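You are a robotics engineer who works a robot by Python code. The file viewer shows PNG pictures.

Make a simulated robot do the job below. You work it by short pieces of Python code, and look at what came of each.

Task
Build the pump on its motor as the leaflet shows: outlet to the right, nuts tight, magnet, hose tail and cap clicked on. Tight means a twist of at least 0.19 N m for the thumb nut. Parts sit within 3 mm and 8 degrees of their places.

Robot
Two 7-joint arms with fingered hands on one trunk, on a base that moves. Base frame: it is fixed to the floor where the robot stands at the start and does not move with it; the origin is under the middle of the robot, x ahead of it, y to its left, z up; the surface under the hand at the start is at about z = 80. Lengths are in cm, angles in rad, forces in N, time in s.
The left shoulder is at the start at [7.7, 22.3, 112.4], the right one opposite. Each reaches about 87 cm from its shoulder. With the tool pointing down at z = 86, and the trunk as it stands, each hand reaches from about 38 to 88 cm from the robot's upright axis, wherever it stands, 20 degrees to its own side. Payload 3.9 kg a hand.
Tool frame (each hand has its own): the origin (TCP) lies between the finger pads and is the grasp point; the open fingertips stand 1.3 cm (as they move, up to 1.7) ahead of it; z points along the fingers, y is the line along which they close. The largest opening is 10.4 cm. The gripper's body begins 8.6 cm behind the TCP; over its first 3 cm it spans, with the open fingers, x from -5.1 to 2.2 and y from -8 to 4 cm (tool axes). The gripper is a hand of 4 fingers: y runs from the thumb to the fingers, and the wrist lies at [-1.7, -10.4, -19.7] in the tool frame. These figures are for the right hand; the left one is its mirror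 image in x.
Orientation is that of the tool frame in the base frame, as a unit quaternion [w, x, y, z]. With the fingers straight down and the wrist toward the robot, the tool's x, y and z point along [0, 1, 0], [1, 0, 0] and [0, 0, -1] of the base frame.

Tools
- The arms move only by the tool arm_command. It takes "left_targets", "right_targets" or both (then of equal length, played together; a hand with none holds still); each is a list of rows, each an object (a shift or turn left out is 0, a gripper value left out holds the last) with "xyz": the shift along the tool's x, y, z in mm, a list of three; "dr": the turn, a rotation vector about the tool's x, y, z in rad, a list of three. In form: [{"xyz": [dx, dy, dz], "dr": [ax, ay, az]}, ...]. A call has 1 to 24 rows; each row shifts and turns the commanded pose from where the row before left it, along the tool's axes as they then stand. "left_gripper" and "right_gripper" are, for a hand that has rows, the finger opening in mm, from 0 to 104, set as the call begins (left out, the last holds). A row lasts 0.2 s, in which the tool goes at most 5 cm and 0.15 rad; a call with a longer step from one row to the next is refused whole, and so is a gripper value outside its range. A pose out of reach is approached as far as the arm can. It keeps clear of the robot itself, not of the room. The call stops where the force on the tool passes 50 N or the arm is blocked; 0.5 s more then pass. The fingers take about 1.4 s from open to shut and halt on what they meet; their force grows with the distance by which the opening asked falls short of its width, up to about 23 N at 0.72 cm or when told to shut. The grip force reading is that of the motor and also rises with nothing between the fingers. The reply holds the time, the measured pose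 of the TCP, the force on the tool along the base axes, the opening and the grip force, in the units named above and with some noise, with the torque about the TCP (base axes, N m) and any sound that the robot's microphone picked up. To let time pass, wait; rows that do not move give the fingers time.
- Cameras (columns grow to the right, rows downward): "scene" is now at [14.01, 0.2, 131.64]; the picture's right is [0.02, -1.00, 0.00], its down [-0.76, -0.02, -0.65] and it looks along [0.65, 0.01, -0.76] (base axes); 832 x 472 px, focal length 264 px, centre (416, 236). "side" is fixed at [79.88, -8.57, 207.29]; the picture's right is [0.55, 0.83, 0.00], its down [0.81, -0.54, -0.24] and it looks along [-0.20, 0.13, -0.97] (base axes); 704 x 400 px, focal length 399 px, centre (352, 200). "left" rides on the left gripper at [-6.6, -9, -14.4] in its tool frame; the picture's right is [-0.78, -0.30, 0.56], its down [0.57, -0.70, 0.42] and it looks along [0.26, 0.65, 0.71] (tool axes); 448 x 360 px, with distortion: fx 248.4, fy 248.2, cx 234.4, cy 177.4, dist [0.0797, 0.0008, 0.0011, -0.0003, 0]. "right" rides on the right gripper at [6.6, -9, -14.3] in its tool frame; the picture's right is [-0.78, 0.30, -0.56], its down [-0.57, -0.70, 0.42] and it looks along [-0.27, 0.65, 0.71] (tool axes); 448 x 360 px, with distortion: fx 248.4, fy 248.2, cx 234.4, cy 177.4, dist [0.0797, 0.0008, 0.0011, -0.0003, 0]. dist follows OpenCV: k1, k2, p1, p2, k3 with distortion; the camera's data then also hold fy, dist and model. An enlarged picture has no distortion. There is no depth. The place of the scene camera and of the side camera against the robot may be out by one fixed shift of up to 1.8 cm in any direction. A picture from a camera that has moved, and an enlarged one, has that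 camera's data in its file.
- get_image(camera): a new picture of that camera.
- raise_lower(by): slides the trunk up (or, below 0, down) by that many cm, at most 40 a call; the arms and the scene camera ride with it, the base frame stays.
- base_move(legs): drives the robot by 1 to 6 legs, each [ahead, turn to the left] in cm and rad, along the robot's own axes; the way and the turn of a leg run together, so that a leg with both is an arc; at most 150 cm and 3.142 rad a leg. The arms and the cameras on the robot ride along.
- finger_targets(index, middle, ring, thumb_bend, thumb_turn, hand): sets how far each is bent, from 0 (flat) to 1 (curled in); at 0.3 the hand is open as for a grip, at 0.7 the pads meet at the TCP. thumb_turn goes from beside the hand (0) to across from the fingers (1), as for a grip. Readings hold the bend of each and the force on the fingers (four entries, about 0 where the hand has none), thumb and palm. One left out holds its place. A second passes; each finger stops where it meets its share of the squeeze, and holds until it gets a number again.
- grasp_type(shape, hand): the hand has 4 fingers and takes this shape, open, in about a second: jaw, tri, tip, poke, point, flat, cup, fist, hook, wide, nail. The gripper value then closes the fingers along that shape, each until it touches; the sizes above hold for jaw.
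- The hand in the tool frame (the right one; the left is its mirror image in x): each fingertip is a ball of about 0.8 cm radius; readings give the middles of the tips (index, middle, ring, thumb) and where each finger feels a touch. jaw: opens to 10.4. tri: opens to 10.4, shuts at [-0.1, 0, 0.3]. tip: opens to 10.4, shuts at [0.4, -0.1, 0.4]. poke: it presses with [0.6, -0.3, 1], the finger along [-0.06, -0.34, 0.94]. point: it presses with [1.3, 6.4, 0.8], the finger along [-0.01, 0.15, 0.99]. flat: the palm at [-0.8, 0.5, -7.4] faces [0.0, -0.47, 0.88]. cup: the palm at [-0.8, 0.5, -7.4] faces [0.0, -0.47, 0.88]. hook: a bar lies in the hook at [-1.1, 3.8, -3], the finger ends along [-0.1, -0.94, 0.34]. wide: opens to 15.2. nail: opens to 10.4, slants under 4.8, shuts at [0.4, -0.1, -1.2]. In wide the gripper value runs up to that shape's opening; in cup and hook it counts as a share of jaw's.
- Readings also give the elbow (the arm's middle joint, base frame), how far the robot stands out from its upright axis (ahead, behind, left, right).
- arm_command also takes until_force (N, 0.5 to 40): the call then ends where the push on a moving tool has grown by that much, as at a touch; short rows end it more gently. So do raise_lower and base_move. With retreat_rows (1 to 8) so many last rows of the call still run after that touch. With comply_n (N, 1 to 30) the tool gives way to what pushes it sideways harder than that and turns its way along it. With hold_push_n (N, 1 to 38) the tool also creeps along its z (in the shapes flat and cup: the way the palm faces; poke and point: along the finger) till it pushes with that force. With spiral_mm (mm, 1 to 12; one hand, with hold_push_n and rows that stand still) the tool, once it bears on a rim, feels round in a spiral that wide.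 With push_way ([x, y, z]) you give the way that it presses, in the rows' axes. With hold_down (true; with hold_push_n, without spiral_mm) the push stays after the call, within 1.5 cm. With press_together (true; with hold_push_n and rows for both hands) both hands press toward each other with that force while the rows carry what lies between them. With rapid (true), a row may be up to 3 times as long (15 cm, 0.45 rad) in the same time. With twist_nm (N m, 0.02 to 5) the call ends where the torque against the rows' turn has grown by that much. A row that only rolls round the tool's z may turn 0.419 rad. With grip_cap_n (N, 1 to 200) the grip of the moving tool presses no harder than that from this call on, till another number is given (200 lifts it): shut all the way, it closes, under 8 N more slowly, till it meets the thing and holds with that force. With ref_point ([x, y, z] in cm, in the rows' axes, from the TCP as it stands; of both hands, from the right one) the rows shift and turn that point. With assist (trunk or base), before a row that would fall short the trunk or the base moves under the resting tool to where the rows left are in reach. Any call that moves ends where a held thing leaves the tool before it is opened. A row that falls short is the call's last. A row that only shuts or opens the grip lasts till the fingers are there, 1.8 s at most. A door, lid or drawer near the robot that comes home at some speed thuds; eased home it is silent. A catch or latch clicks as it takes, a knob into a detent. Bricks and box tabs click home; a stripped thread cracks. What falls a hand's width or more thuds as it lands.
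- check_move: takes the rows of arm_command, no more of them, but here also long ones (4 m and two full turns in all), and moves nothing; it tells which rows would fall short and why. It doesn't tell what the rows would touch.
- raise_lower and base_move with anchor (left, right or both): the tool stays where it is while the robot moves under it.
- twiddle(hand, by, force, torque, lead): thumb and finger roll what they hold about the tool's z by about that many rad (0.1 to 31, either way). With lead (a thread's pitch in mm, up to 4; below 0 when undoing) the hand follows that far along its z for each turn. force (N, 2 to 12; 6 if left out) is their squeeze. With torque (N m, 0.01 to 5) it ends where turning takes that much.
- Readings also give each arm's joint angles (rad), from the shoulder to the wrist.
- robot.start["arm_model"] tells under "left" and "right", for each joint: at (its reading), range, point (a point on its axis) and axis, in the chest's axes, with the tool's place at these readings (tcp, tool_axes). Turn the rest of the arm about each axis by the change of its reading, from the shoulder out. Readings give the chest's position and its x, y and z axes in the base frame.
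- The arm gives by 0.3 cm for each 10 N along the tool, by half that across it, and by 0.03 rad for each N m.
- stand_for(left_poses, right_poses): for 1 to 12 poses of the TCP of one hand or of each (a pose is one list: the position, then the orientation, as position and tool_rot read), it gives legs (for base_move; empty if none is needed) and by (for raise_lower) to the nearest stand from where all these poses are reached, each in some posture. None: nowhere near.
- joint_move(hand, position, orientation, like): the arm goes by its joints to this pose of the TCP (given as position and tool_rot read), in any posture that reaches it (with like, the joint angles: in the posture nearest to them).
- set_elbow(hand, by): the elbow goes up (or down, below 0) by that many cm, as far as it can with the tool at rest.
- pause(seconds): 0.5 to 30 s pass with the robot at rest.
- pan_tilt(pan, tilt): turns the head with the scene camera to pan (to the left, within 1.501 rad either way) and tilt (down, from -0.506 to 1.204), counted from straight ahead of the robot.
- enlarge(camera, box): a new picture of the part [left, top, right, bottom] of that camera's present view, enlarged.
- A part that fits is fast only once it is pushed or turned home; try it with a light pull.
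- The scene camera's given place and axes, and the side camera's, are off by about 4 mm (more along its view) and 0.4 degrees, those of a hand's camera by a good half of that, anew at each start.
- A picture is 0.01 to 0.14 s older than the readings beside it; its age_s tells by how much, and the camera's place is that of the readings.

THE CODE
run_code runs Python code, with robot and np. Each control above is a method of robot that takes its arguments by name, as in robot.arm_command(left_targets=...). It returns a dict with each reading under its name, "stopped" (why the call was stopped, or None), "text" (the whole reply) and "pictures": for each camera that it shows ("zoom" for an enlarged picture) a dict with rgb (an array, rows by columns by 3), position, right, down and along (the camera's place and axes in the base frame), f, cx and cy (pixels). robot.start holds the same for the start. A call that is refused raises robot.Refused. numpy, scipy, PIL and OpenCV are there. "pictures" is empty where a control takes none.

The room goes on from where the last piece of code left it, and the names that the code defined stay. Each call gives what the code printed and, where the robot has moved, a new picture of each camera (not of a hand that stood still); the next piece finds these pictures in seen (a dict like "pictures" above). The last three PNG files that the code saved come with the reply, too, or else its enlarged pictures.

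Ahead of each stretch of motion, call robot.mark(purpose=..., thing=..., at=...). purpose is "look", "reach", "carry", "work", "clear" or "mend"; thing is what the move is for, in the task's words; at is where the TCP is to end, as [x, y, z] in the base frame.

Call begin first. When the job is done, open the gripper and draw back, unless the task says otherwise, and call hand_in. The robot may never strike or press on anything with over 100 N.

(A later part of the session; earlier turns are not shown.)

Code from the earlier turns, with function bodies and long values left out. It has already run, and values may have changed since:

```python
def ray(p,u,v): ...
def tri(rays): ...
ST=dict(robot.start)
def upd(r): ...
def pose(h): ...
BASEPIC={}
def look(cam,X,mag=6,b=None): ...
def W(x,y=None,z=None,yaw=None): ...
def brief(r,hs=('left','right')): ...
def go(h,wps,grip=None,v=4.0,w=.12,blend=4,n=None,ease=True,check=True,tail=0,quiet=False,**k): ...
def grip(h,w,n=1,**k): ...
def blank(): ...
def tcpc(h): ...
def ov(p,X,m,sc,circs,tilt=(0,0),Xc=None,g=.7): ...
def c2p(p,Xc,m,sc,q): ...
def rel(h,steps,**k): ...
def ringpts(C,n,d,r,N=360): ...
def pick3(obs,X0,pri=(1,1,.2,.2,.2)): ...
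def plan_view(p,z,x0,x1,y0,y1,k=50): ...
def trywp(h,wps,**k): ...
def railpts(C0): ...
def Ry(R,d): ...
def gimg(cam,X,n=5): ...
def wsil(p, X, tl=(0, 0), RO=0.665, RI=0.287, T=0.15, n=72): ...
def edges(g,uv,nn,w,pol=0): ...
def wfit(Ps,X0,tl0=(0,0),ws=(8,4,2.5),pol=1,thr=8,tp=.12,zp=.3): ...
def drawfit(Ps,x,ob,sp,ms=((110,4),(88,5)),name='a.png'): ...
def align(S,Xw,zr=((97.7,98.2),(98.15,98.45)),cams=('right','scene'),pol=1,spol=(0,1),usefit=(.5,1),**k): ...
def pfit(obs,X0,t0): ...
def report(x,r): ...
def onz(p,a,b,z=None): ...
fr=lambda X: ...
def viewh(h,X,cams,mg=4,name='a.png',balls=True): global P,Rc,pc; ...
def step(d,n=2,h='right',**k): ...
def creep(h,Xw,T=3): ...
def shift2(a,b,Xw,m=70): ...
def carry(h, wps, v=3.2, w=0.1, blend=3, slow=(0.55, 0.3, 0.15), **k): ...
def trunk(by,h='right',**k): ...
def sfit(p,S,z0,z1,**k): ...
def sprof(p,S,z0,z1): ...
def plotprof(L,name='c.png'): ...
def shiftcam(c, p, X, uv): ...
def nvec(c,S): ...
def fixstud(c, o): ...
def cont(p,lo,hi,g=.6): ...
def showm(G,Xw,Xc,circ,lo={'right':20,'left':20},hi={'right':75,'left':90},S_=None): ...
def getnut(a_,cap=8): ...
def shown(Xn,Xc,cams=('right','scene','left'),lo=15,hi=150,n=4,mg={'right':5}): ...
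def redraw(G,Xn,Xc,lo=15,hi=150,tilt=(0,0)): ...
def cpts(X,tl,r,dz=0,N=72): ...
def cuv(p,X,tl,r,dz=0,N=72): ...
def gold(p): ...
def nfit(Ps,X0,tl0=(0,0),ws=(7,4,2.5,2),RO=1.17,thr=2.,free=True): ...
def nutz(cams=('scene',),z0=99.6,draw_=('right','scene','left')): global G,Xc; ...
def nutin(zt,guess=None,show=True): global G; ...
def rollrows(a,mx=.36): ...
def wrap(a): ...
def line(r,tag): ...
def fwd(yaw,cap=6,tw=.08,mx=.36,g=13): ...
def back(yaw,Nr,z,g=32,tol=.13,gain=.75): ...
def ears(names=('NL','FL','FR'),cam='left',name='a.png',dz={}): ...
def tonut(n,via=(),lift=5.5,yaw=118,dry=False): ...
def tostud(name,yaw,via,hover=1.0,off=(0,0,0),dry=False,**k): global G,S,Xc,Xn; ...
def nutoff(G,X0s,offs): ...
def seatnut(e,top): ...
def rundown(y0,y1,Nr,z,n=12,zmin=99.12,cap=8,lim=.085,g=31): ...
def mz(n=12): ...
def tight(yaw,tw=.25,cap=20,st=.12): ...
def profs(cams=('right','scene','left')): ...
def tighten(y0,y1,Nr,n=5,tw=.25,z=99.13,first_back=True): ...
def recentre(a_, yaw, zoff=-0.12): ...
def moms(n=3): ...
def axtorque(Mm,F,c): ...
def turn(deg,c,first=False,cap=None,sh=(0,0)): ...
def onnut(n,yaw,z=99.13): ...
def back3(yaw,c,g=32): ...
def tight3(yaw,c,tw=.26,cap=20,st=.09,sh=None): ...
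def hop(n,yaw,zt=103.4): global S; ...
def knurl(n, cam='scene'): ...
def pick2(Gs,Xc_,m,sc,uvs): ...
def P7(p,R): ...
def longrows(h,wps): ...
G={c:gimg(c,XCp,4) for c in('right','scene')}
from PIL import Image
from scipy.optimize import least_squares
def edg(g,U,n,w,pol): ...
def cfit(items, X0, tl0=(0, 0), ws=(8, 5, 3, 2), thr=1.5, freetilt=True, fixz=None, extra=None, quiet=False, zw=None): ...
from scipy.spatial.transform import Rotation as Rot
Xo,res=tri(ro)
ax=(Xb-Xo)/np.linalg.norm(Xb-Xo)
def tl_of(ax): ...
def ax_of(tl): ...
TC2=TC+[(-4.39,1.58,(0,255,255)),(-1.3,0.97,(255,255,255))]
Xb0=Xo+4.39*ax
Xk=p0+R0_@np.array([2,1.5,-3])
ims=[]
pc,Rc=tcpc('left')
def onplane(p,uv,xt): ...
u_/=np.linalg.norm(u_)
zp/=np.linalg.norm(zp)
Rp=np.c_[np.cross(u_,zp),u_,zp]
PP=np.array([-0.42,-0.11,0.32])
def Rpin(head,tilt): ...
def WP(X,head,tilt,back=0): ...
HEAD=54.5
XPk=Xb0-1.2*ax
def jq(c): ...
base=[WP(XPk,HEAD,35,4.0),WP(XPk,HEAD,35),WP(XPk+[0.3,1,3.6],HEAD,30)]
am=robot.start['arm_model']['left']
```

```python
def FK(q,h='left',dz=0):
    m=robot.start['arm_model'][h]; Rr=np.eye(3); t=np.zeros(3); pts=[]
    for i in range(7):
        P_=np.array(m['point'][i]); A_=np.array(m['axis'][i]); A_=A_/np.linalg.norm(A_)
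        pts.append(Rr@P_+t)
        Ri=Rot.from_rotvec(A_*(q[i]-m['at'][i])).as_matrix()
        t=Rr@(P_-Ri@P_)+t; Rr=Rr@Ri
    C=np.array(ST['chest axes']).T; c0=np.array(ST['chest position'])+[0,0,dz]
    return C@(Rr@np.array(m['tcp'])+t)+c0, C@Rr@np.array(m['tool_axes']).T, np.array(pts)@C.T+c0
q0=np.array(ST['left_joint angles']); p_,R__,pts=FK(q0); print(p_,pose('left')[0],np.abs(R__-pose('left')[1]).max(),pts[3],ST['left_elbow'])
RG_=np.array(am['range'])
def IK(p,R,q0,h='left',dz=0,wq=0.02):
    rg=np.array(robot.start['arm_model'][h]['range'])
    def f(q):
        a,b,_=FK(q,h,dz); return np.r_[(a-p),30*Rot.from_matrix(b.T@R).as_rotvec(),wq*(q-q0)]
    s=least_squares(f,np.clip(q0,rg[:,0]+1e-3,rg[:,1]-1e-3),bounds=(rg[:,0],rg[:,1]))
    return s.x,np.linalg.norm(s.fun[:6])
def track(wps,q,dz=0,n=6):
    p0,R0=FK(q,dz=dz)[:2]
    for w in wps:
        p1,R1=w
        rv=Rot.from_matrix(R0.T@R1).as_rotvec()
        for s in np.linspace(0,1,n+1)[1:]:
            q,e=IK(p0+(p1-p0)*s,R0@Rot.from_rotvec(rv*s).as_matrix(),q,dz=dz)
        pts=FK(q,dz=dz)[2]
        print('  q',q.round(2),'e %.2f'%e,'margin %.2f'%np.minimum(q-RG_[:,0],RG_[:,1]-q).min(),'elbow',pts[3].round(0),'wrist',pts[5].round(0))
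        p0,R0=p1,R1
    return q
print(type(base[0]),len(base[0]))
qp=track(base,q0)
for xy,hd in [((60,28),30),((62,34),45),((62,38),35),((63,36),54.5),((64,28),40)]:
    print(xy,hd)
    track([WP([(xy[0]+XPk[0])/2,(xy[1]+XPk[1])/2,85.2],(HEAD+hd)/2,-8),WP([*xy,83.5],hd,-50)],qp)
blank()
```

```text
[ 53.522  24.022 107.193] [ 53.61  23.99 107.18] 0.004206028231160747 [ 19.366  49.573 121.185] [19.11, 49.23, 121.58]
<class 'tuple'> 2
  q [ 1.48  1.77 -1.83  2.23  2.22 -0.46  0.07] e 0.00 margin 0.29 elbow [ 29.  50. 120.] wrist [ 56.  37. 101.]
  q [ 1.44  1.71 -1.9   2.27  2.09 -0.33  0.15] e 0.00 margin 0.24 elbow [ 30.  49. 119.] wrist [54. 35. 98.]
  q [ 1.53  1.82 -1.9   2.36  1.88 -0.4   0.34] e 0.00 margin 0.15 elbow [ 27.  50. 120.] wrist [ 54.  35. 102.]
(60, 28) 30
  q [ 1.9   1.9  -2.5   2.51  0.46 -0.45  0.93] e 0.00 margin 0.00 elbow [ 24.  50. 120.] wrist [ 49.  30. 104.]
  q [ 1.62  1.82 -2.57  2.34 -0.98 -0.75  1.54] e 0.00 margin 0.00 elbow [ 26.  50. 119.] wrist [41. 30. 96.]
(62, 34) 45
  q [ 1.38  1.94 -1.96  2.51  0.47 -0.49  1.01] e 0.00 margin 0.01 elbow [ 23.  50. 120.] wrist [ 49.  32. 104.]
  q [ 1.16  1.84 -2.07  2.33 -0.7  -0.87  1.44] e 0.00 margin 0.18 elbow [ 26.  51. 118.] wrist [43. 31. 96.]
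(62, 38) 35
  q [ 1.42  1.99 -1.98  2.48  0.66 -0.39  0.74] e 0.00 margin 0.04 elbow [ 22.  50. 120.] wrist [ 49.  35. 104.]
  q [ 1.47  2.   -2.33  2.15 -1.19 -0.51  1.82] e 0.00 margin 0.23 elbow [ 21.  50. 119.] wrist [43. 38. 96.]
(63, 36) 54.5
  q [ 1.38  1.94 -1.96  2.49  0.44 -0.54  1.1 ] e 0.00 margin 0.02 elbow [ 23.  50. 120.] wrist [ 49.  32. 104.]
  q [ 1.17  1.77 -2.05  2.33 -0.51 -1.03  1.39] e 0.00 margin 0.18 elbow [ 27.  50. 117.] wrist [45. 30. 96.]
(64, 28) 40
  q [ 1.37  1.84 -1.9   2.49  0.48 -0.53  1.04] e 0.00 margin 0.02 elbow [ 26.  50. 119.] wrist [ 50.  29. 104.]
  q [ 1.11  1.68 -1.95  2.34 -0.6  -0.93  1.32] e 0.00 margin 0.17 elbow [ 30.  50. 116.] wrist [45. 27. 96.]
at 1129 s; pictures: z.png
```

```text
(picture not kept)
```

```python
for dz,xy,hd in [(8,(59,27),40),(8,(60,29),54.5),(0,(64,40),45),(0,(64,36),45)]:
    print(dz,xy,hd)
    qq=track(base,q0,dz=dz) 
    track([WP([(xy[0]+XPk[0])/2+1,(xy[1]+XPk[1])/2,85.2],(HEAD+hd)/2,-8),WP([*xy,83.5],hd,-50)],qq,dz=dz)
blank()
```

```text
8 (59, 27) 40
  q [ 1.3   1.6  -1.83  2.1   2.29 -0.31 -0.1 ] e 0.00 margin 0.41 elbow [ 33.  49. 125.] wrist [ 56.  37. 101.]
  q [ 1.29  1.52 -1.91  2.11  2.23 -0.19 -0.06] e 0.00 margin 0.41 elbow [ 35.  48. 124.] wrist [54. 35. 98.]
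  q [ 1.72  1.56 -2.33  2.22  2.01 -0.1   0.17] e 0.00 margin 0.23 elbow [ 34.  48. 129.] wrist [ 54.  35. 102.]
  q [ 0.94  1.69 -1.71  2.36  0.05 -0.52  1.33] e 0.00 margin 0.16 elbow [ 29.  50. 123.] wrist [ 49.  29. 104.]
  q [ 0.69  1.52 -1.77  2.24 -0.82 -1.07  1.37] e 0.00 margin 0.28 elbow [ 30.  50. 117.] wrist [40. 26. 96.]
8 (60, 29) 54.5
  q [ 1.3   1.6  -1.83  2.1   2.29 -0.31 -0.1 ] e 0.00 margin 0.41 elbow [ 33.  49. 125.] wrist [ 56.  37. 101.]
  q [ 1.29  1.52 -1.91  2.11  2.23 -0.19 -0.06] e 0.00 margin 0.41 elbow [ 35.  48. 124.] wrist [54. 35. 98.]
  q [ 1.72  1.56 -2.33  2.22  2.01 -0.1   0.17] e 0.00 margin 0.23 elbow [ 34.  48. 129.] wrist [ 54.  35. 102.]
  q [ 0.94  1.68 -1.71  2.36  0.05 -0.61  1.43] e 0.00 margin 0.15 elbow [ 29.  50. 123.] wrist [ 48.  28. 104.]
  q [ 0.78  1.42 -1.82  2.24 -0.57 -1.33  1.36] e 0.00 margin 0.27 elbow [ 33.  49. 116.] wrist [42. 23. 96.]
0 (64, 40) 45
  q [ 1.48  1.77 -1.83  2.23  2.22 -0.46  0.07] e 0.00 margin 0.29 elbow [ 29.  50. 120.] wrist [ 56.  37. 101.]
  q [ 1.44  1.71 -1.9   2.27  2.09 -0.33  0.15] e 0.00 margin 0.24 elbow [ 30.  49. 119.] wrist [54. 35. 98.]
  q [ 1.53  1.82 -1.9   2.36  1.88 -0.4   0.34] e 0.00 margin 0.15 elbow [ 27.  50. 120.] wrist [ 54.  35. 102.]
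  q [ 1.41  1.94 -1.95  2.42  0.62 -0.43  0.87] e 0.00 margin 0.09 elbow [ 23.  50. 120.] wrist [ 51.  35. 104.]
  q [ 1.23  1.91 -2.1   2.17 -0.83 -0.67  1.61] e 0.00 margin 0.34 elbow [ 24.  50. 119.] wrist [45. 37. 96.]
0 (64, 36) 45
  q [ 1.48  1.77 -1.83  2.23  2.22 -0.46  0.07] e 0.00 margin 0.29 elbow [ 29.  50. 120.] wrist [ 56.  37. 101.]
  q [ 1.44  1.71 -1.9   2.27  2.09 -0.33  0.15] e 0.00 margin 0.24 elbow [ 30.  49. 119.] wrist [54. 35. 98.]
  q [ 1.53  1.82 -1.9   2.36  1.88 -0.4   0.34] e 0.00 margin 0.15 elbow [ 27.  50. 120.] wrist [ 54.  35. 102.]
  q [ 1.39  1.9  -1.93  2.44  0.55 -0.47  0.96] e 0.00 margin 0.07 elbow [ 25.  50. 120.] wrist [ 51.  33. 104.]
  q [ 1.15  1.84 -2.02  2.25 -0.7  -0.79  1.47] e 0.00 margin 0.26 elbow [ 26.  51. 118.] wrist [45. 33. 96.]
at 1129 s; pictures: z.png
```

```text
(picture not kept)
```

```python
robot.mark(purpose='mend',thing='hose tail',at=[float(v) for v in WP(XPk,HEAD,35)[0]])
r=robot.grasp_type(shape='tip',hand='left'); upd(r)
wps=[WP(XPk,HEAD,30,11.0),WP(XPk,HEAD,35,3.2)]
r=go('left',wps,grip=36,v=2.6,w=0.1,grip_cap_n=4)
brief(r,['left'])
Xg=Xb0-2.2*ax
for cam in ['scene','left','side']: G[cam]=gimg(cam,Xg,3)
ims=[ov(G[c],Xb0,m,sc,TC2,tilt=tl_of(ax),Xc=Xg) for c,m,sc in [('scene',160,2),('left',213,1.5),('side',160,2)]]
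H=min(i.shape[0] for i in ims)
Image.fromarray(np.hstack([i[:H] for i in ims])).save('a.png')
print(tcpc('left'))
```

```text
t 1133.1 stopped None ["left joints allow a turn about the tool's z of: [0.0, 0.0]"] chest [13.88, 0.05, 110.85]
left [58.45 21.87 83.78] yaw -22.08 z-ax [-0.307 -0.483] F [-0.8, -0.8, 0.1] M [0.02, 0.02, 0.02] w 3.72 gf 0.0 [0.0, 0.0, 0.1, 0.0, 0.0, 0.1]
   tips [[-0.9, 2.55, 0.39], [1.16, -0.29, -4.63], [2.95, -0.71, -5.38], [0.0, -2.76, 0.31]] bend [0.57, 0.93, 0.95, 0.55, 1.0] q [1.48, 1.76, -1.86, 2.23, 2.21, -0.44, 0.07] []
t 1133.1 stopped None ["left joints allow a turn about the tool's z of: [0.0, 0.0]"] chest [13.88, 0.05, 110.85]
left [58.45 21.87 83.78] yaw -22.08 z-ax [-0.307 -0.483] F [-0.8, -0.8, 0.1] M [0.02, 0.02, 0.02] w 3.72 gf 0.0 [0.0, 0.0, 0.1, 0.0, 0.0, 0.1]
   tips [[-0.9, 2.55, 0.39], [1.16, -0.29, -4.63], [2.95, -0.71, -5.38], [0.0, -2.76, 0.31]] bend [0.57, 0.93, 0.95, 0.55, 1.0] q [1.48, 1.76, -1.86, 2.23, 2.21, -0.44, 0.07] []
Traceback (most recent call last):
  File "code343", line 7, in <module>
    for cam in ['scene','left','side']: G[cam]=gimg(cam,Xg,3)
                                               ~~~~^^^^^^^^^^
  File "code174", line 4, in gimg
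    ps=[lk(cam,X,6) for i in range(n)];q=dict(ps[0]);a=np.mean([p['rgb'].astype(float) for p in ps],0)
        ~~^^^^^^^^^
  File "code26", line 14, in lk
    def lk(cam,X,mag=6): return cal(look(cam,X,mag),cam,CAL[cam]+CUR[cam])
                                    ~~~~^^^^^^^^^^^
  File "code14", line 19, in look
    b=b or base(cam); uv,z=projd(b,X); u,v=uv[0]
           ~~~~^^^^^
TypeError: 'list' object is not callable
at 1133 s; pictures: scene, left, side
```

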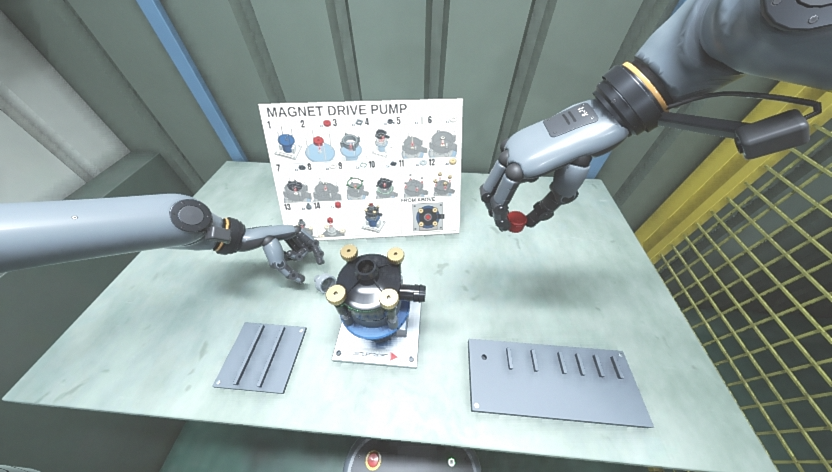

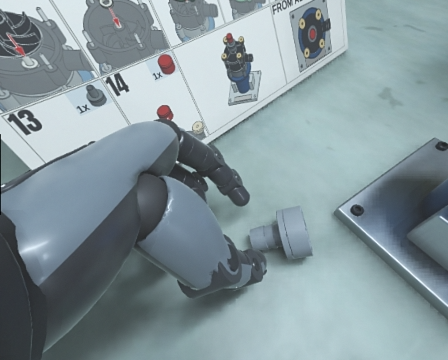

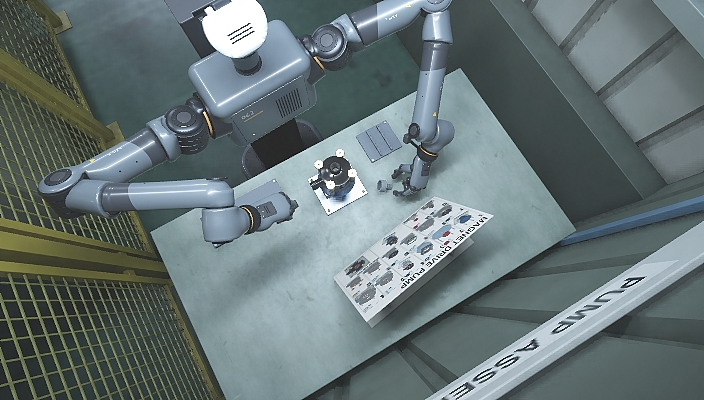

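```python
wps_pick=base
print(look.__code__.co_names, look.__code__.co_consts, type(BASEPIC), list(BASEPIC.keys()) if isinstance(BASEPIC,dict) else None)
def base(cam): return robot.get_image(camera=cam)['pictures'][cam]
Xg=Xb0-2.2*ax
for cam in ['scene','left','side']: G[cam]=gimg(cam,Xg,3)
ims=[ov(G[c],Xb0,m,sc,TC2,tilt=tl_of(ax),Xc=Xg) for c,m,sc in [('scene',160,2),('left',213,1.5),('side',160,2)]]
H=min(i.shape[0] for i in ims)
Image.fromarray(np.hstack([i[:H] for i in ims])).save('a.png')
print(tcpc('left'))
```

```text
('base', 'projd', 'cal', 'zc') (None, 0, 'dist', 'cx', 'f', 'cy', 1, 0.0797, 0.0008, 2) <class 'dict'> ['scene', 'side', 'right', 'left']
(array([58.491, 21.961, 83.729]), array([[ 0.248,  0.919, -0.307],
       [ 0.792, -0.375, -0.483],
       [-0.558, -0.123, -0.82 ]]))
at 1133 s; pictures: a.png
```

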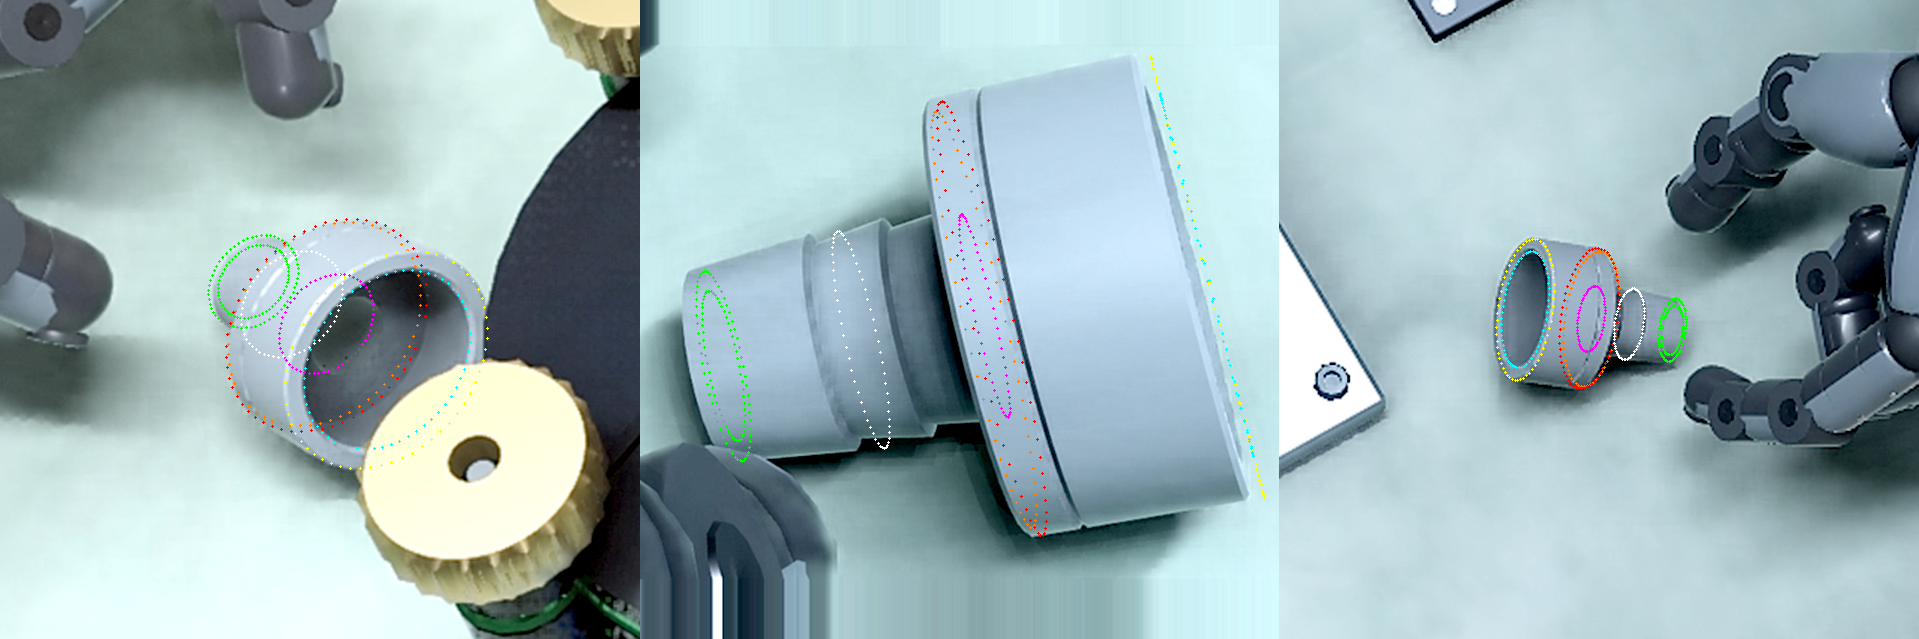

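```python
def t2(uv1,uv2): return tri([ray(G['scene'],*c2p(G['scene'],Xg,160,2,uv1)),ray(G['side'],*c2p(G['side'],Xg,160,2,uv2))])
Th,e1=t2((71,290),(1698-1279,204)); In,e2=t2((286,80),(1714-1279,395)); Op,e3=t2((388,361),(1524-1279,309))
p0,R0_=pose('left'); tp=np.array(ST['left_fingertips'])
print('thumb',Th,e1,p0+R0_@tp[3]); print('index',In,e2,p0+R0_@tp[0]); print('open',Op,e3,Xo)
Rw=Rpin(HEAD,35)@Rp
print('d thumb',Rw.T@(Th-(p0+R0_@tp[3])),'d index',Rw.T@(In-(p0+R0_@tp[0])),'d tail',Rw.T@(Op-Xo))
print('reading pinch->target',Rw.T@(XPk-(p0+R0_@PP)))
pc,Rc=tcpc('left'); print('cam pinch->target',Rw.T@(XPk+0.11*ax-(pc+Rc@PP)))
blank()
```

```text
thumb [55.843 22.568 83.834] [np.float64(0.05997904612569746), np.float64(0.059979046125690764)] [55.817 22.75  83.868]
index [60.365 20.046 83.59 ] [np.float64(0.04056949743985515), np.float64(0.04056949743985111)] [60.454 20.017 83.647]
open [55.39  17.383 82.446] [np.float64(0.010499543420135619), np.float64(0.010499543420125042)] [55.422 17.39  82.424]
d thumb [-0.089  0.127  0.104] d index [ 0.01  -0.089  0.063] d tail [-0.033 -0.022 -0.004]
reading pinch->target [-0.136  0.125  3.063]
cam pinch->target [-0.139  0.146  3.048]
at 1133 s; pictures: z.png
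```

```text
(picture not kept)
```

```python
robot.mark(purpose='mend',thing='hose tail',at=[float(v) for v in WP(XPk,HEAD,35)[0]])
r=rel('left',[Rw@np.array([-0.06,0.1,1.5]),Rw@np.array([0,0,1.0]),Rw@np.array([0,0,0.5])],until_force=4)
brief(r,['left'])
p0,R0_=pose('left'); dd=Rw.T@(XPk-(p0+R0_@PP)); print(dd)
if r['stopped'] is None and abs(dd[2])<0.22 and abs(dd[0])<0.3:
    r=grip('left',8,2,grip_cap_n=4.5)
    brief(r,['left'])
for cam in ['scene','left','side']: G[cam]=gimg(cam,Xg,3)
ims=[ov(G[c],Xb0,m,sc,TC2,tilt=tl_of(ax),Xc=Xg) for c,m,sc in [('scene',160,2),('left',213,1.5),('side',160,2)]]
H=min(i.shape[0] for i in ims)
Image.fromarray(np.hstack([i[:H] for i in ims])).save('a.png')
print(tcpc('left'))
```

```text
t 1134.7 stopped None ["left joints allow a turn about the tool's z of: [0.0, 0.0]"] chest [13.88, 0.04, 110.85]
left [57.8  20.25 81.4 ] yaw -22.24 z-ax [-0.307 -0.48 ] F [0.0, 1.1, 1.0] M [-0.04, -0.02, -0.01] w 3.72 gf 0.0 [0.0, 0.0, 0.0, 0.0, 0.0, 0.0]
   tips [[-0.9, 2.55, 0.39], [1.16, -0.29, -4.63], [2.95, -0.71, -5.38], [0.0, -2.76, 0.31]] bend [0.57, 0.93, 0.95, 0.55, 1.0] q [1.46, 1.7, -1.91, 2.26, 2.1, -0.34, 0.14] []
t 1134.7 stopped None ["left joints allow a turn about the tool's z of: [0.0, 0.0]"] chest [13.88, 0.04, 110.85]
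left [57.8  20.25 81.4 ] yaw -22.24 z-ax [-0.307 -0.48 ] F [0.0, 1.1, 1.0] M [-0.04, -0.02, -0.01] w 3.72 gf 0.0 [0.0, 0.0, 0.0, 0.0, 0.0, 0.0]
   tips [[-0.9, 2.55, 0.39], [1.16, -0.29, -4.63], [2.95, -0.71, -5.38], [0.0, -2.76, 0.31]] bend [0.57, 0.93, 0.95, 0.55, 1.0] q [1.46, 1.7, -1.91, 2.26, 2.1, -0.34, 0.14] []
[-0.112 -0.285  0.139]
t 1136.0 stopped None ["left joints allow a turn about the tool's z of: [0.0, 0.0]"] chest [13.87, 0.04, 110.85]
left [57.81 20.26 81.43] yaw -22.06 z-ax [-0.305 -0.482] F [-0.2, 0.3, 0.1] M [0.0, 0.0, -0.06] w 1.43 gf 4.7 [4.1, 0.0, 0.0, 0.0, 4.0, 0.0]
   tips [[-0.77, 1.34, 0.46], [1.13, -0.24, -5.25], [3.06, -0.69, -5.92], [-0.05, -1.69, 0.37]] bend [0.66, 0.97, 0.99, 0.64, 1.0] q [1.46, 1.71, -1.91, 2.26, 2.1, -0.34, 0.14] [('left_mean force', [0.24, 0.1, 0.13]), ('left_touch', [[-0.64, 0.77, 0.34], None, None, [-0.17, -0.96, 0.42]])]
t 1136.0 stopped None ["left joints allow a turn about the tool's z of: [0.0, 0.0]"] chest [13.87, 0.04, 110.85]
left [57.81 20.26 81.43] yaw -22.06 z-ax [-0.305 -0.482] F [-0.2, 0.3, 0.1] M [0.0, 0.0, -0.06] w 1.43 gf 4.7 [4.1, 0.0, 0.0, 0.0, 4.0, 0.0]
   tips [[-0.77, 1.34, 0.46], [1.13, -0.24, -5.25], [3.06, -0.69, -5.92], [-0.05, -1.69, 0.37]] bend [0.66, 0.97, 0.99, 0.64, 1.0] q [1.46, 1.71, -1.91, 2.26, 2.1, -0.34, 0.14] [('left_mean force', [0.24, 0.1, 0.13]), ('left_touch', [[-0.64, 0.77, 0.34], None, None, [-0.17, -0.96, 0.42]])]
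(array([57.703, 20.197, 81.355]), array([[ 0.25 ,  0.919, -0.304],
       [ 0.792, -0.375, -0.482],
       [-0.557, -0.12 , -0.822]]))
at 1136 s; pictures: scene, left, side, a.png
```

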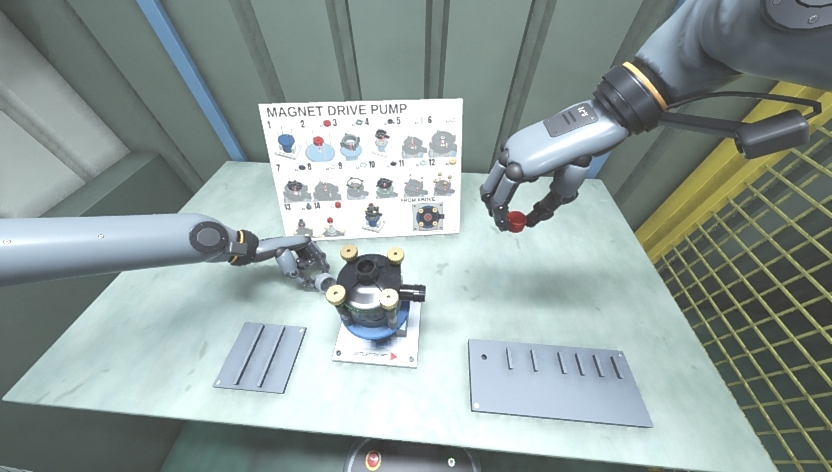

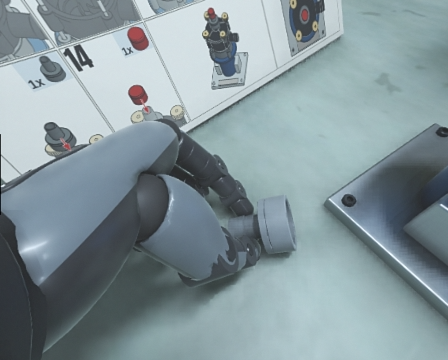

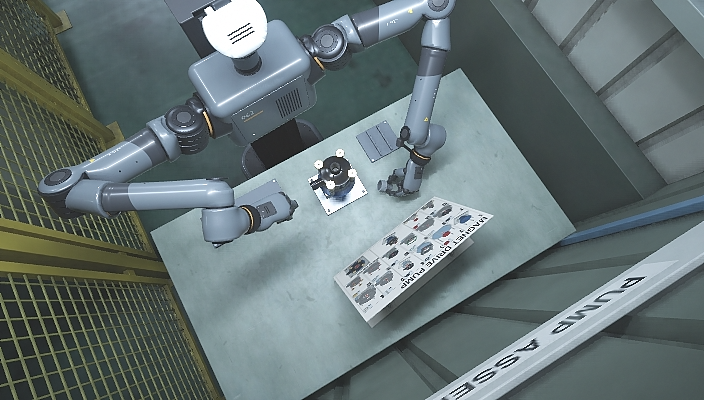

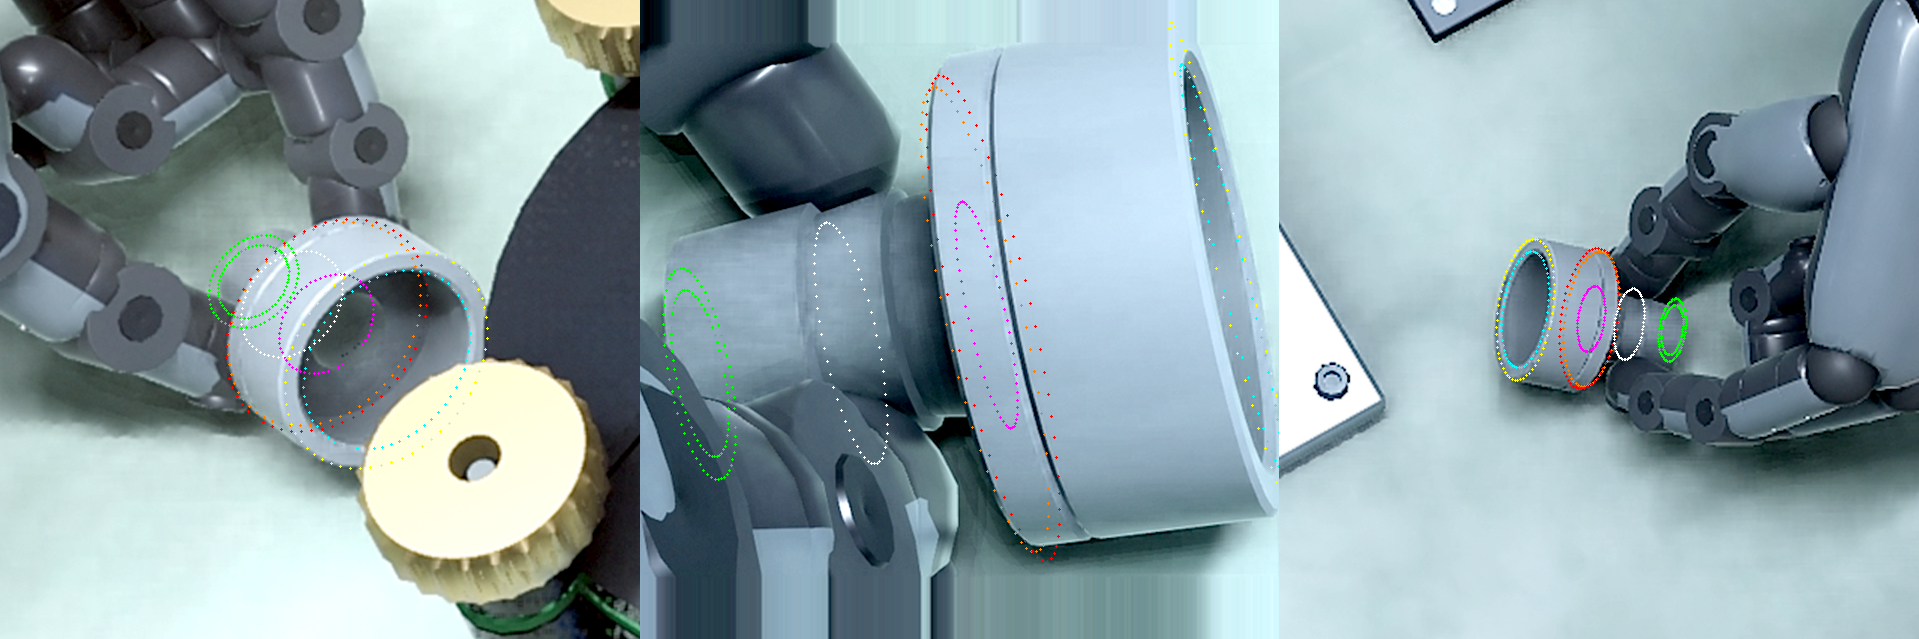

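```python
XS=np.array([63,37,84.5]); HD=45
wps=[WP(XPk+[0.3,0.6,2.0],HEAD,33),WP([61,28,85.0],50,-8),WP(XS,HD,-50)]
robot.mark(purpose='mend',thing='hose tail',at=[float(v) for v in wps[-1][0]])
for w_ in (0.09,0.1,0.115,0.13):
    try:
        r=carry('left',wps,v=2.0,w=w_,blend=2); break
    except robot.Refused as e: print(w_,e)
brief(r,['left'])
p0,R0_=pose('left'); Xp=p0+R0_@PP; print(Xp)
axn=R0_@Rpin(HEAD,35).T@ax; print(axn,np.degrees(np.arccos(axn[2])))
Xt=Xp+1.25*axn; Xg=Xt-2.2*axn
for cam in ['scene','left','side']: G[cam]=gimg(cam,Xg,3)
ims=[ov(G[c],Xt,m,sc,TC2,tilt=tl_of(axn),Xc=Xg) for c,m,sc in [('scene',160,2),('left',213,1.5),('side',160,2)]]
H=min(i.shape[0] for i in ims)
Image.fromarray(np.hstack([i[:H] for i in ims])).save('a.png')
```

```text
t 1141.0 stopped None ["left joints allow a turn about the tool's z of: [0.524, -1.571]"] chest [13.88, 0.04, 110.85]
left [62.88 37.15 84.77] yaw -37.10 z-ax [0.57  0.508] F [-0.5, -0.8, 0.5] M [0.01, 0.02, 0.0] w 1.61 gf 5.2 [4.2, 0.0, 0.0, 0.1, 4.2, 0.1]
   tips [[-0.77, 1.34, 0.46], [1.06, -0.3, -5.47], [2.99, -0.58, -6.19], [-0.05, -1.64, 0.23]] bend [0.66, 0.99, 1.0, 0.63, 1.0] q [1.18, 1.92, -2.05, 2.27, -0.76, -0.73, 1.52] [('left_touch', [[-0.62, 0.75, 0.39], None, None, [-0.15, -1.0, 0.32]])]
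t 1141.0 stopped None ["left joints allow a turn about the tool's z of: [0.524, -1.571]"] chest [13.88, 0.04, 110.85]
left [62.88 37.15 84.77] yaw -37.10 z-ax [0.57  0.508] F [-0.5, -0.8, 0.5] M [0.01, 0.02, 0.0] w 1.61 gf 5.2 [4.2, 0.0, 0.0, 0.1, 4.2, 0.1]
   tips [[-0.77, 1.34, 0.46], [1.06, -0.3, -5.47], [2.99, -0.58, -6.19], [-0.05, -1.64, 0.23]] bend [0.66, 0.99, 1.0, 0.63, 1.0] q [1.18, 1.92, -2.05, 2.27, -0.76, -0.73, 1.52] [('left_touch', [[-0.62, 0.75, 0.39], None, None, [-0.15, -1.0, 0.32]])]
[62.865 37.113 84.232]
[0.3   0.303 0.904] 25.267761052365383
at 1141 s; pictures: scene, left, side, a.png
```

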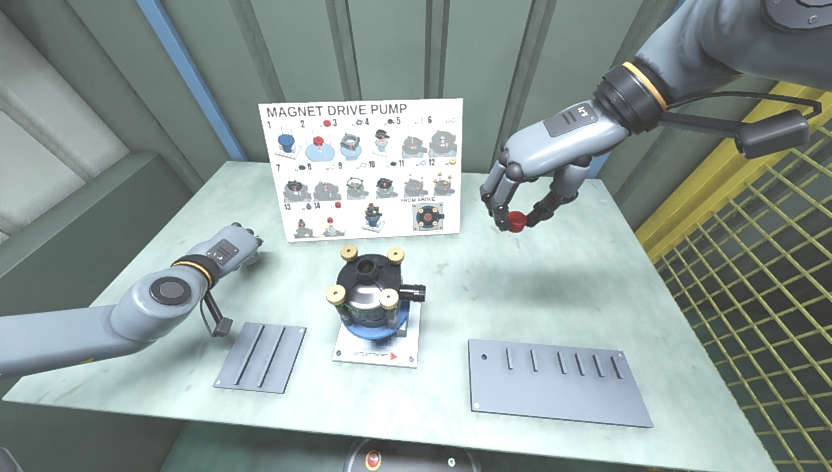

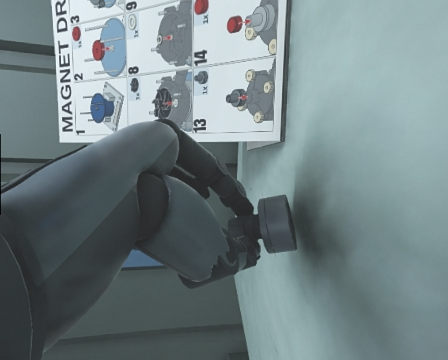

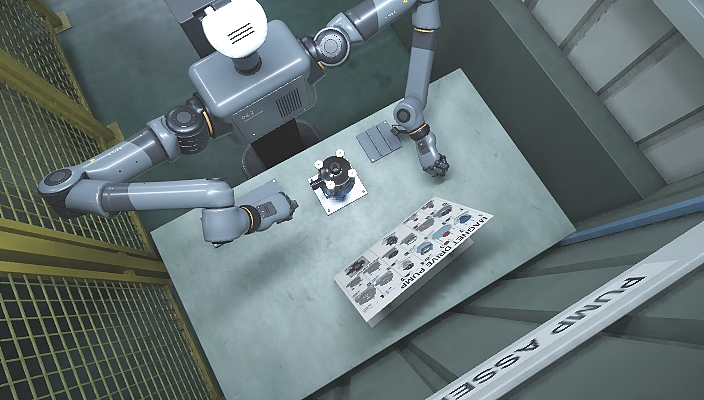

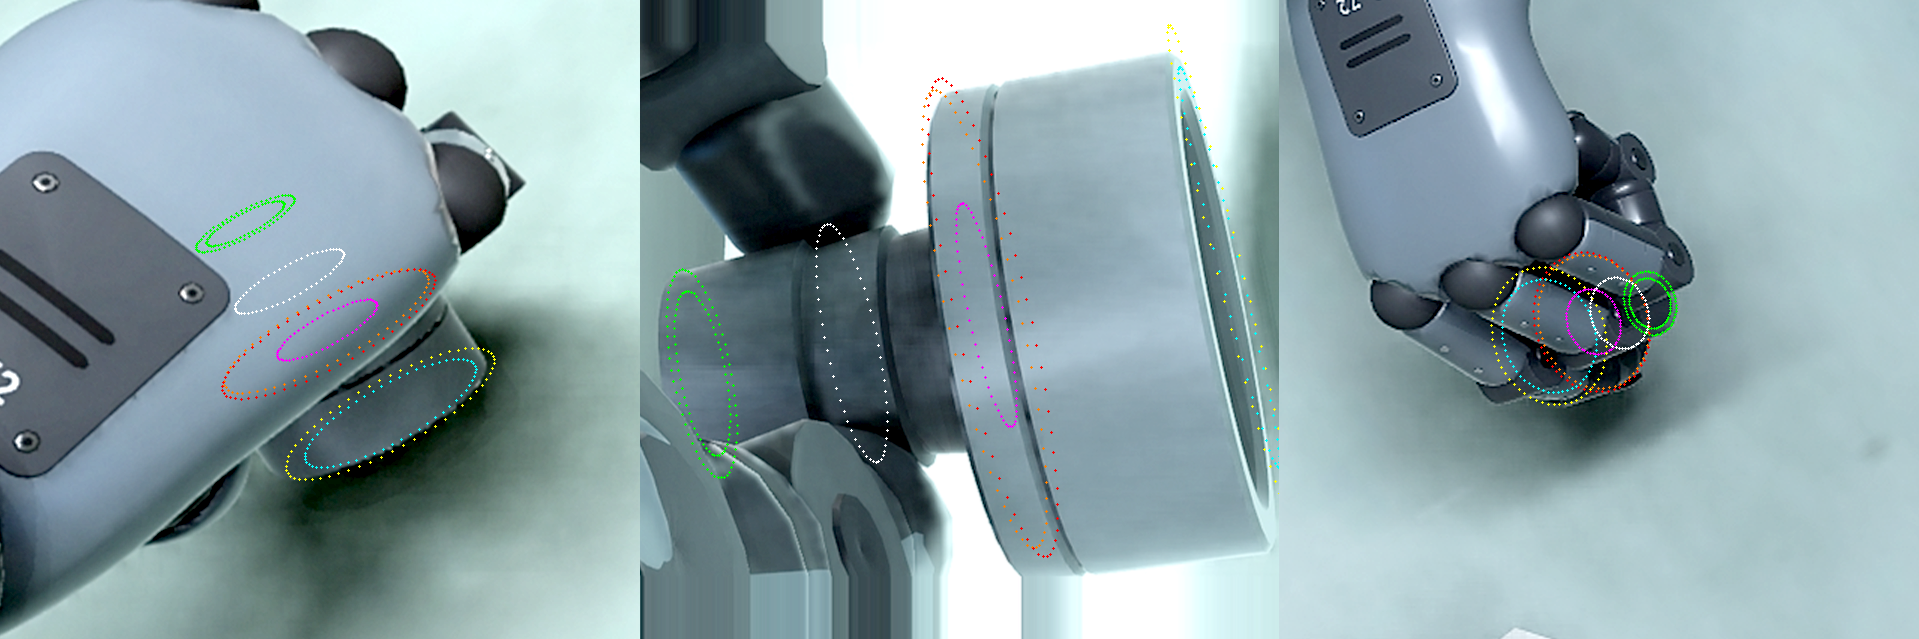

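```python
hv=np.array([np.cos(np.radians(HD)),np.sin(np.radians(HD)),0])
robot.mark(purpose='mend',thing='hose tail',at=[float(v) for v in p0-0.9*hv-[0,0,0.8]])
r=rel('left',[(0,0,-0.3),(0,0,-0.2),(0,0,-0.15),(0,0,-0.12),(0,0,-0.1)],until_force=1.5)
brief(r,['left'])
p1=pose('left')[0]; print(p1-p0)
r=rel('left',[-0.4*hv+[0,0,-0.06],-0.4*hv+[0,0,-0.11],-0.35*hv+[0,0,-0.14]],until_force=5)
brief(r,['left'])
p0,R0_=pose('left'); Xp=p0+R0_@PP; print(Xp)
axn=np.array([0.07,0.07,0.995])
Xt=Xp+1.25*axn; Xg=Xt-2.2*axn
for cam in ['scene','left']: G[cam]=gimg(cam,Xg,3)
ims=[ov(G[c],Xt,m,sc,TC2,tilt=tl_of(axn),Xc=Xg) for c,m,sc in [('scene',160,2),('left',213,1.5)]]
H=min(i.shape[0] for i in ims)
Image.fromarray(np.hstack([i[:H] for i in ims])).save('a.png')
```

```text
t 1142.4 stopped stopped in row 4 (left hand): the force on the tool changed by as much as was asked; the commanded pose now lies on the row's line, as far along as the tool got ["left joints allow a turn about the tool's z of: [0.524, -1.571]", "stopped in row 4 (left hand): the force on the tool changed by as much as was asked; the commanded pose now lies on the row's line, as far along as the tool got"] chest [13.86, 0.03, 110.85]
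left [62.89 37.11 84.33] yaw -37.10 z-ax [0.571 0.507] F [-0.8, 0.2, 1.4] M [0.0, 0.0, 0.0] w 1.64 gf 4.7 [4.4, 0.1, 0.0, 0.1, 4.4, 0.0]
   tips [[-0.77, 1.34, 0.46], [1.06, -0.3, -5.47], [2.99, -0.58, -6.19], [-0.05, -1.64, 0.23]] bend [0.66, 0.99, 1.0, 0.63, 1.0] q [1.17, 1.9, -2.05, 2.26, -0.77, -0.74, 1.53] [('left_touch', [[-0.6, 0.77, 0.38], None, None, [-0.19, -1.06, 0.32]])]
t 1142.4 stopped stopped in row 4 (left hand): the force on the tool changed by as much as was asked; the commanded pose now lies on the row's line, as far along as the tool got ["left joints allow a turn about the tool's z of: [0.524, -1.571]", "stopped in row 4 (left hand): the force on the tool changed by as much as was asked; the commanded pose now lies on the row's line, as far along as the tool got"] chest [13.86, 0.03, 110.85]
left [62.89 37.11 84.33] yaw -37.10 z-ax [0.571 0.507] F [-0.8, 0.2, 1.4] M [0.0, 0.0, 0.0] w 1.64 gf 4.7 [4.4, 0.1, 0.0, 0.1, 4.4, 0.0]
   tips [[-0.77, 1.34, 0.46], [1.06, -0.3, -5.47], [2.99, -0.58, -6.19], [-0.05, -1.64, 0.23]] bend [0.66, 0.99, 1.0, 0.63, 1.0] q [1.17, 1.9, -2.05, 2.26, -0.77, -0.74, 1.53] [('left_touch', [[-0.6, 0.77, 0.38], None, None, [-0.19, -1.06, 0.32]])]
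[ 0.01 -0.04 -0.44]
t 1143.4 stopped None ["left joints allow a turn about the tool's z of: [0.524, -1.571]"] chest [13.86, 0.04, 110.85]
left [62.07 36.34 84.1 ] yaw -37.13 z-ax [0.572 0.507] F [-0.2, 0.2, 1.3] M [0.01, -0.04, 0.0] w 1.64 gf 4.6 [4.3, 0.0, 0.0, 0.1, 4.5, 0.1]
   tips [[-0.77, 1.34, 0.46], [1.06, -0.3, -5.47], [2.99, -0.58, -6.19], [-0.05, -1.64, 0.23]] bend [0.66, 0.99, 1.0, 0.63, 1.0] q [1.15, 1.9, -2.06, 2.29, -0.78, -0.78, 1.52] [('left_touch', [[-0.6, 0.79, 0.37], None, None, [-0.15, -0.92, 0.39]])]
t 1143.4 stopped None ["left joints allow a turn about the tool's z of: [0.524, -1.571]"] chest [13.86, 0.04, 110.85]
left [62.07 36.34 84.1 ] yaw -37.13 z-ax [0.572 0.507] F [-0.2, 0.2, 1.3] M [0.01, -0.04, 0.0] w 1.64 gf 4.6 [4.3, 0.0, 0.0, 0.1, 4.5, 0.1]
   tips [[-0.77, 1.34, 0.46], [1.06, -0.3, -5.47], [2.99, -0.58, -6.19], [-0.05, -1.64, 0.23]] bend [0.66, 0.99, 1.0, 0.63, 1.0] q [1.15, 1.9, -2.06, 2.29, -0.78, -0.78, 1.52] [('left_touch', [[-0.6, 0.79, 0.37], None, None, [-0.15, -0.92, 0.39]])]
[62.057 36.302 83.562]
at 1143 s; pictures: scene, left, side, a.png
```

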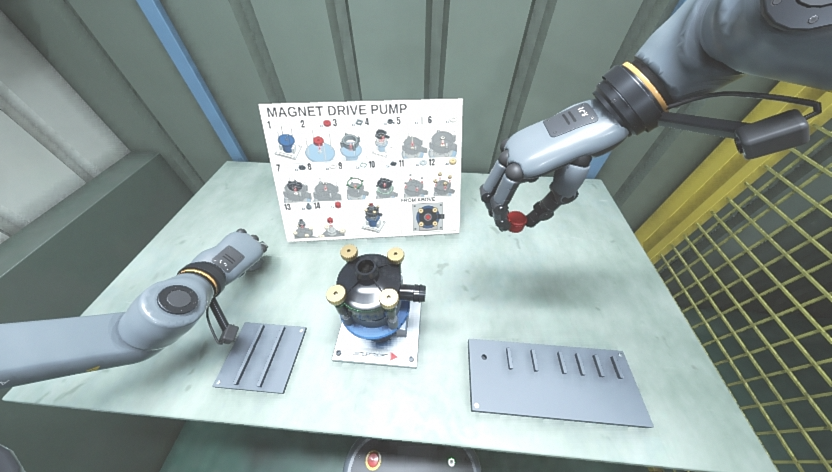

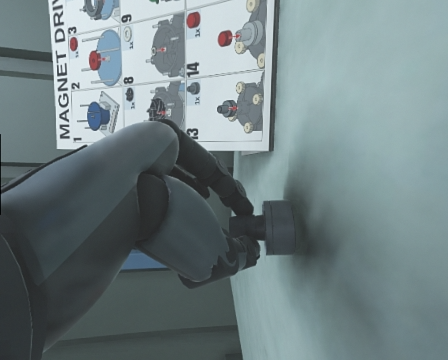

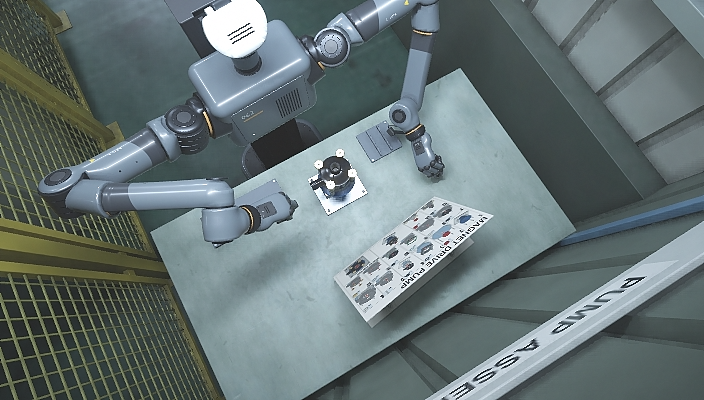

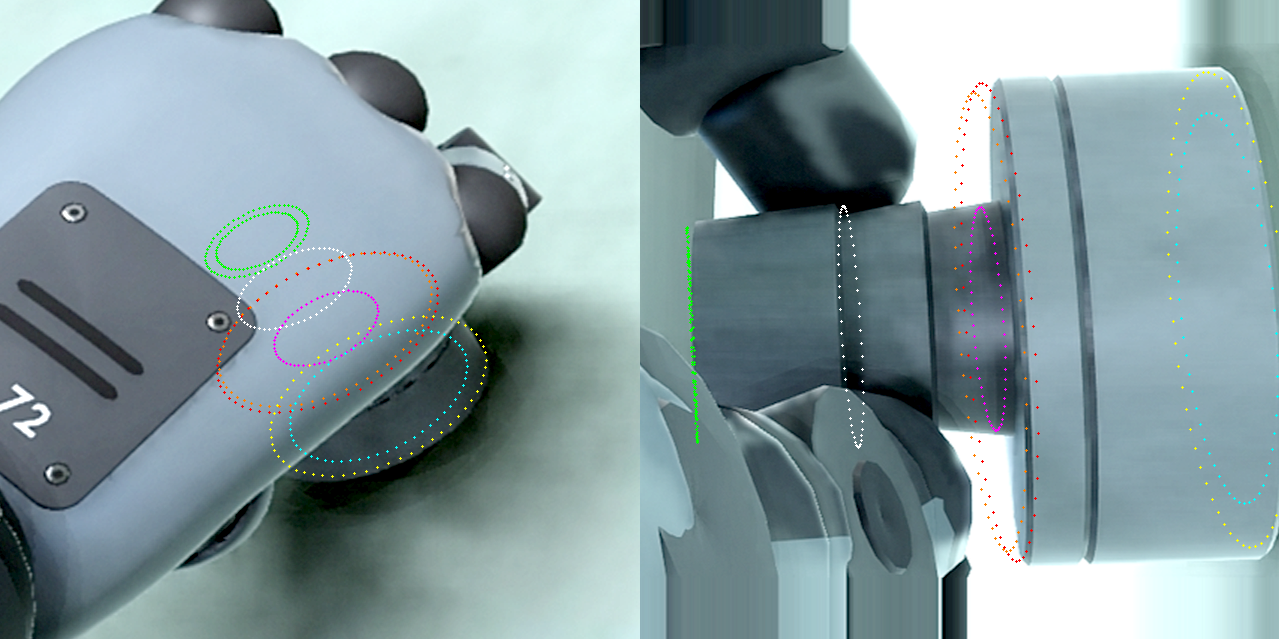

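```python
robot.mark(purpose='mend',thing='hose tail',at=[float(v) for v in p0])
r=grip('left',46,1)
brief(r,['left'])
Xt=np.array([61.7,35.95,84.45]); Xg=Xt-[0,0,2.2]
for cam in ['scene','left']: G[cam]=gimg(cam,Xg,3)
ims=[ov(G[c],Xt,m,sc,TC2,Xc=Xg) for c,m,sc in [('scene',160,2),('left',213,1.5)]]
H=min(i.shape[0] for i in ims)
Image.fromarray(np.hstack([i[:H] for i in ims])).save('a.png')
```

```text
t 1145.0 stopped None ["left joints allow a turn about the tool's z of: [0.524, -1.571]"] chest [13.87, 0.04, 110.85]
left [62.08 36.36 84.09] yaw -37.11 z-ax [0.57  0.506] F [-0.4, 0.0, -0.5] M [-0.03, 0.0, -0.02] w 4.57 gf 0.1 [0.1, 0.0, 0.1, 0.1, 0.0, 0.0]
   tips [[-0.86, 3.01, 0.38], [1.03, -0.36, -4.69], [2.97, -0.69, -5.4], [0.09, -3.3, 0.2]] bend [0.53, 0.93, 0.95, 0.51, 1.0] q [1.15, 1.9, -2.06, 2.29, -0.78, -0.78, 1.52] [('left_mean force', [-0.17, -0.05, 0.15])]
t 1145.0 stopped None ["left joints allow a turn about the tool's z of: [0.524, -1.571]"] chest [13.87, 0.04, 110.85]
left [62.08 36.36 84.09] yaw -37.11 z-ax [0.57  0.506] F [-0.4, 0.0, -0.5] M [-0.03, 0.0, -0.02] w 4.57 gf 0.1 [0.1, 0.0, 0.1, 0.1, 0.0, 0.0]
   tips [[-0.86, 3.01, 0.38], [1.03, -0.36, -4.69], [2.97, -0.69, -5.4], [0.09, -3.3, 0.2]] bend [0.53, 0.93, 0.95, 0.51, 1.0] q [1.15, 1.9, -2.06, 2.29, -0.78, -0.78, 1.52] [('left_mean force', [-0.17, -0.05, 0.15])]
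at 1145 s; pictures: scene, left, side, a.png
```

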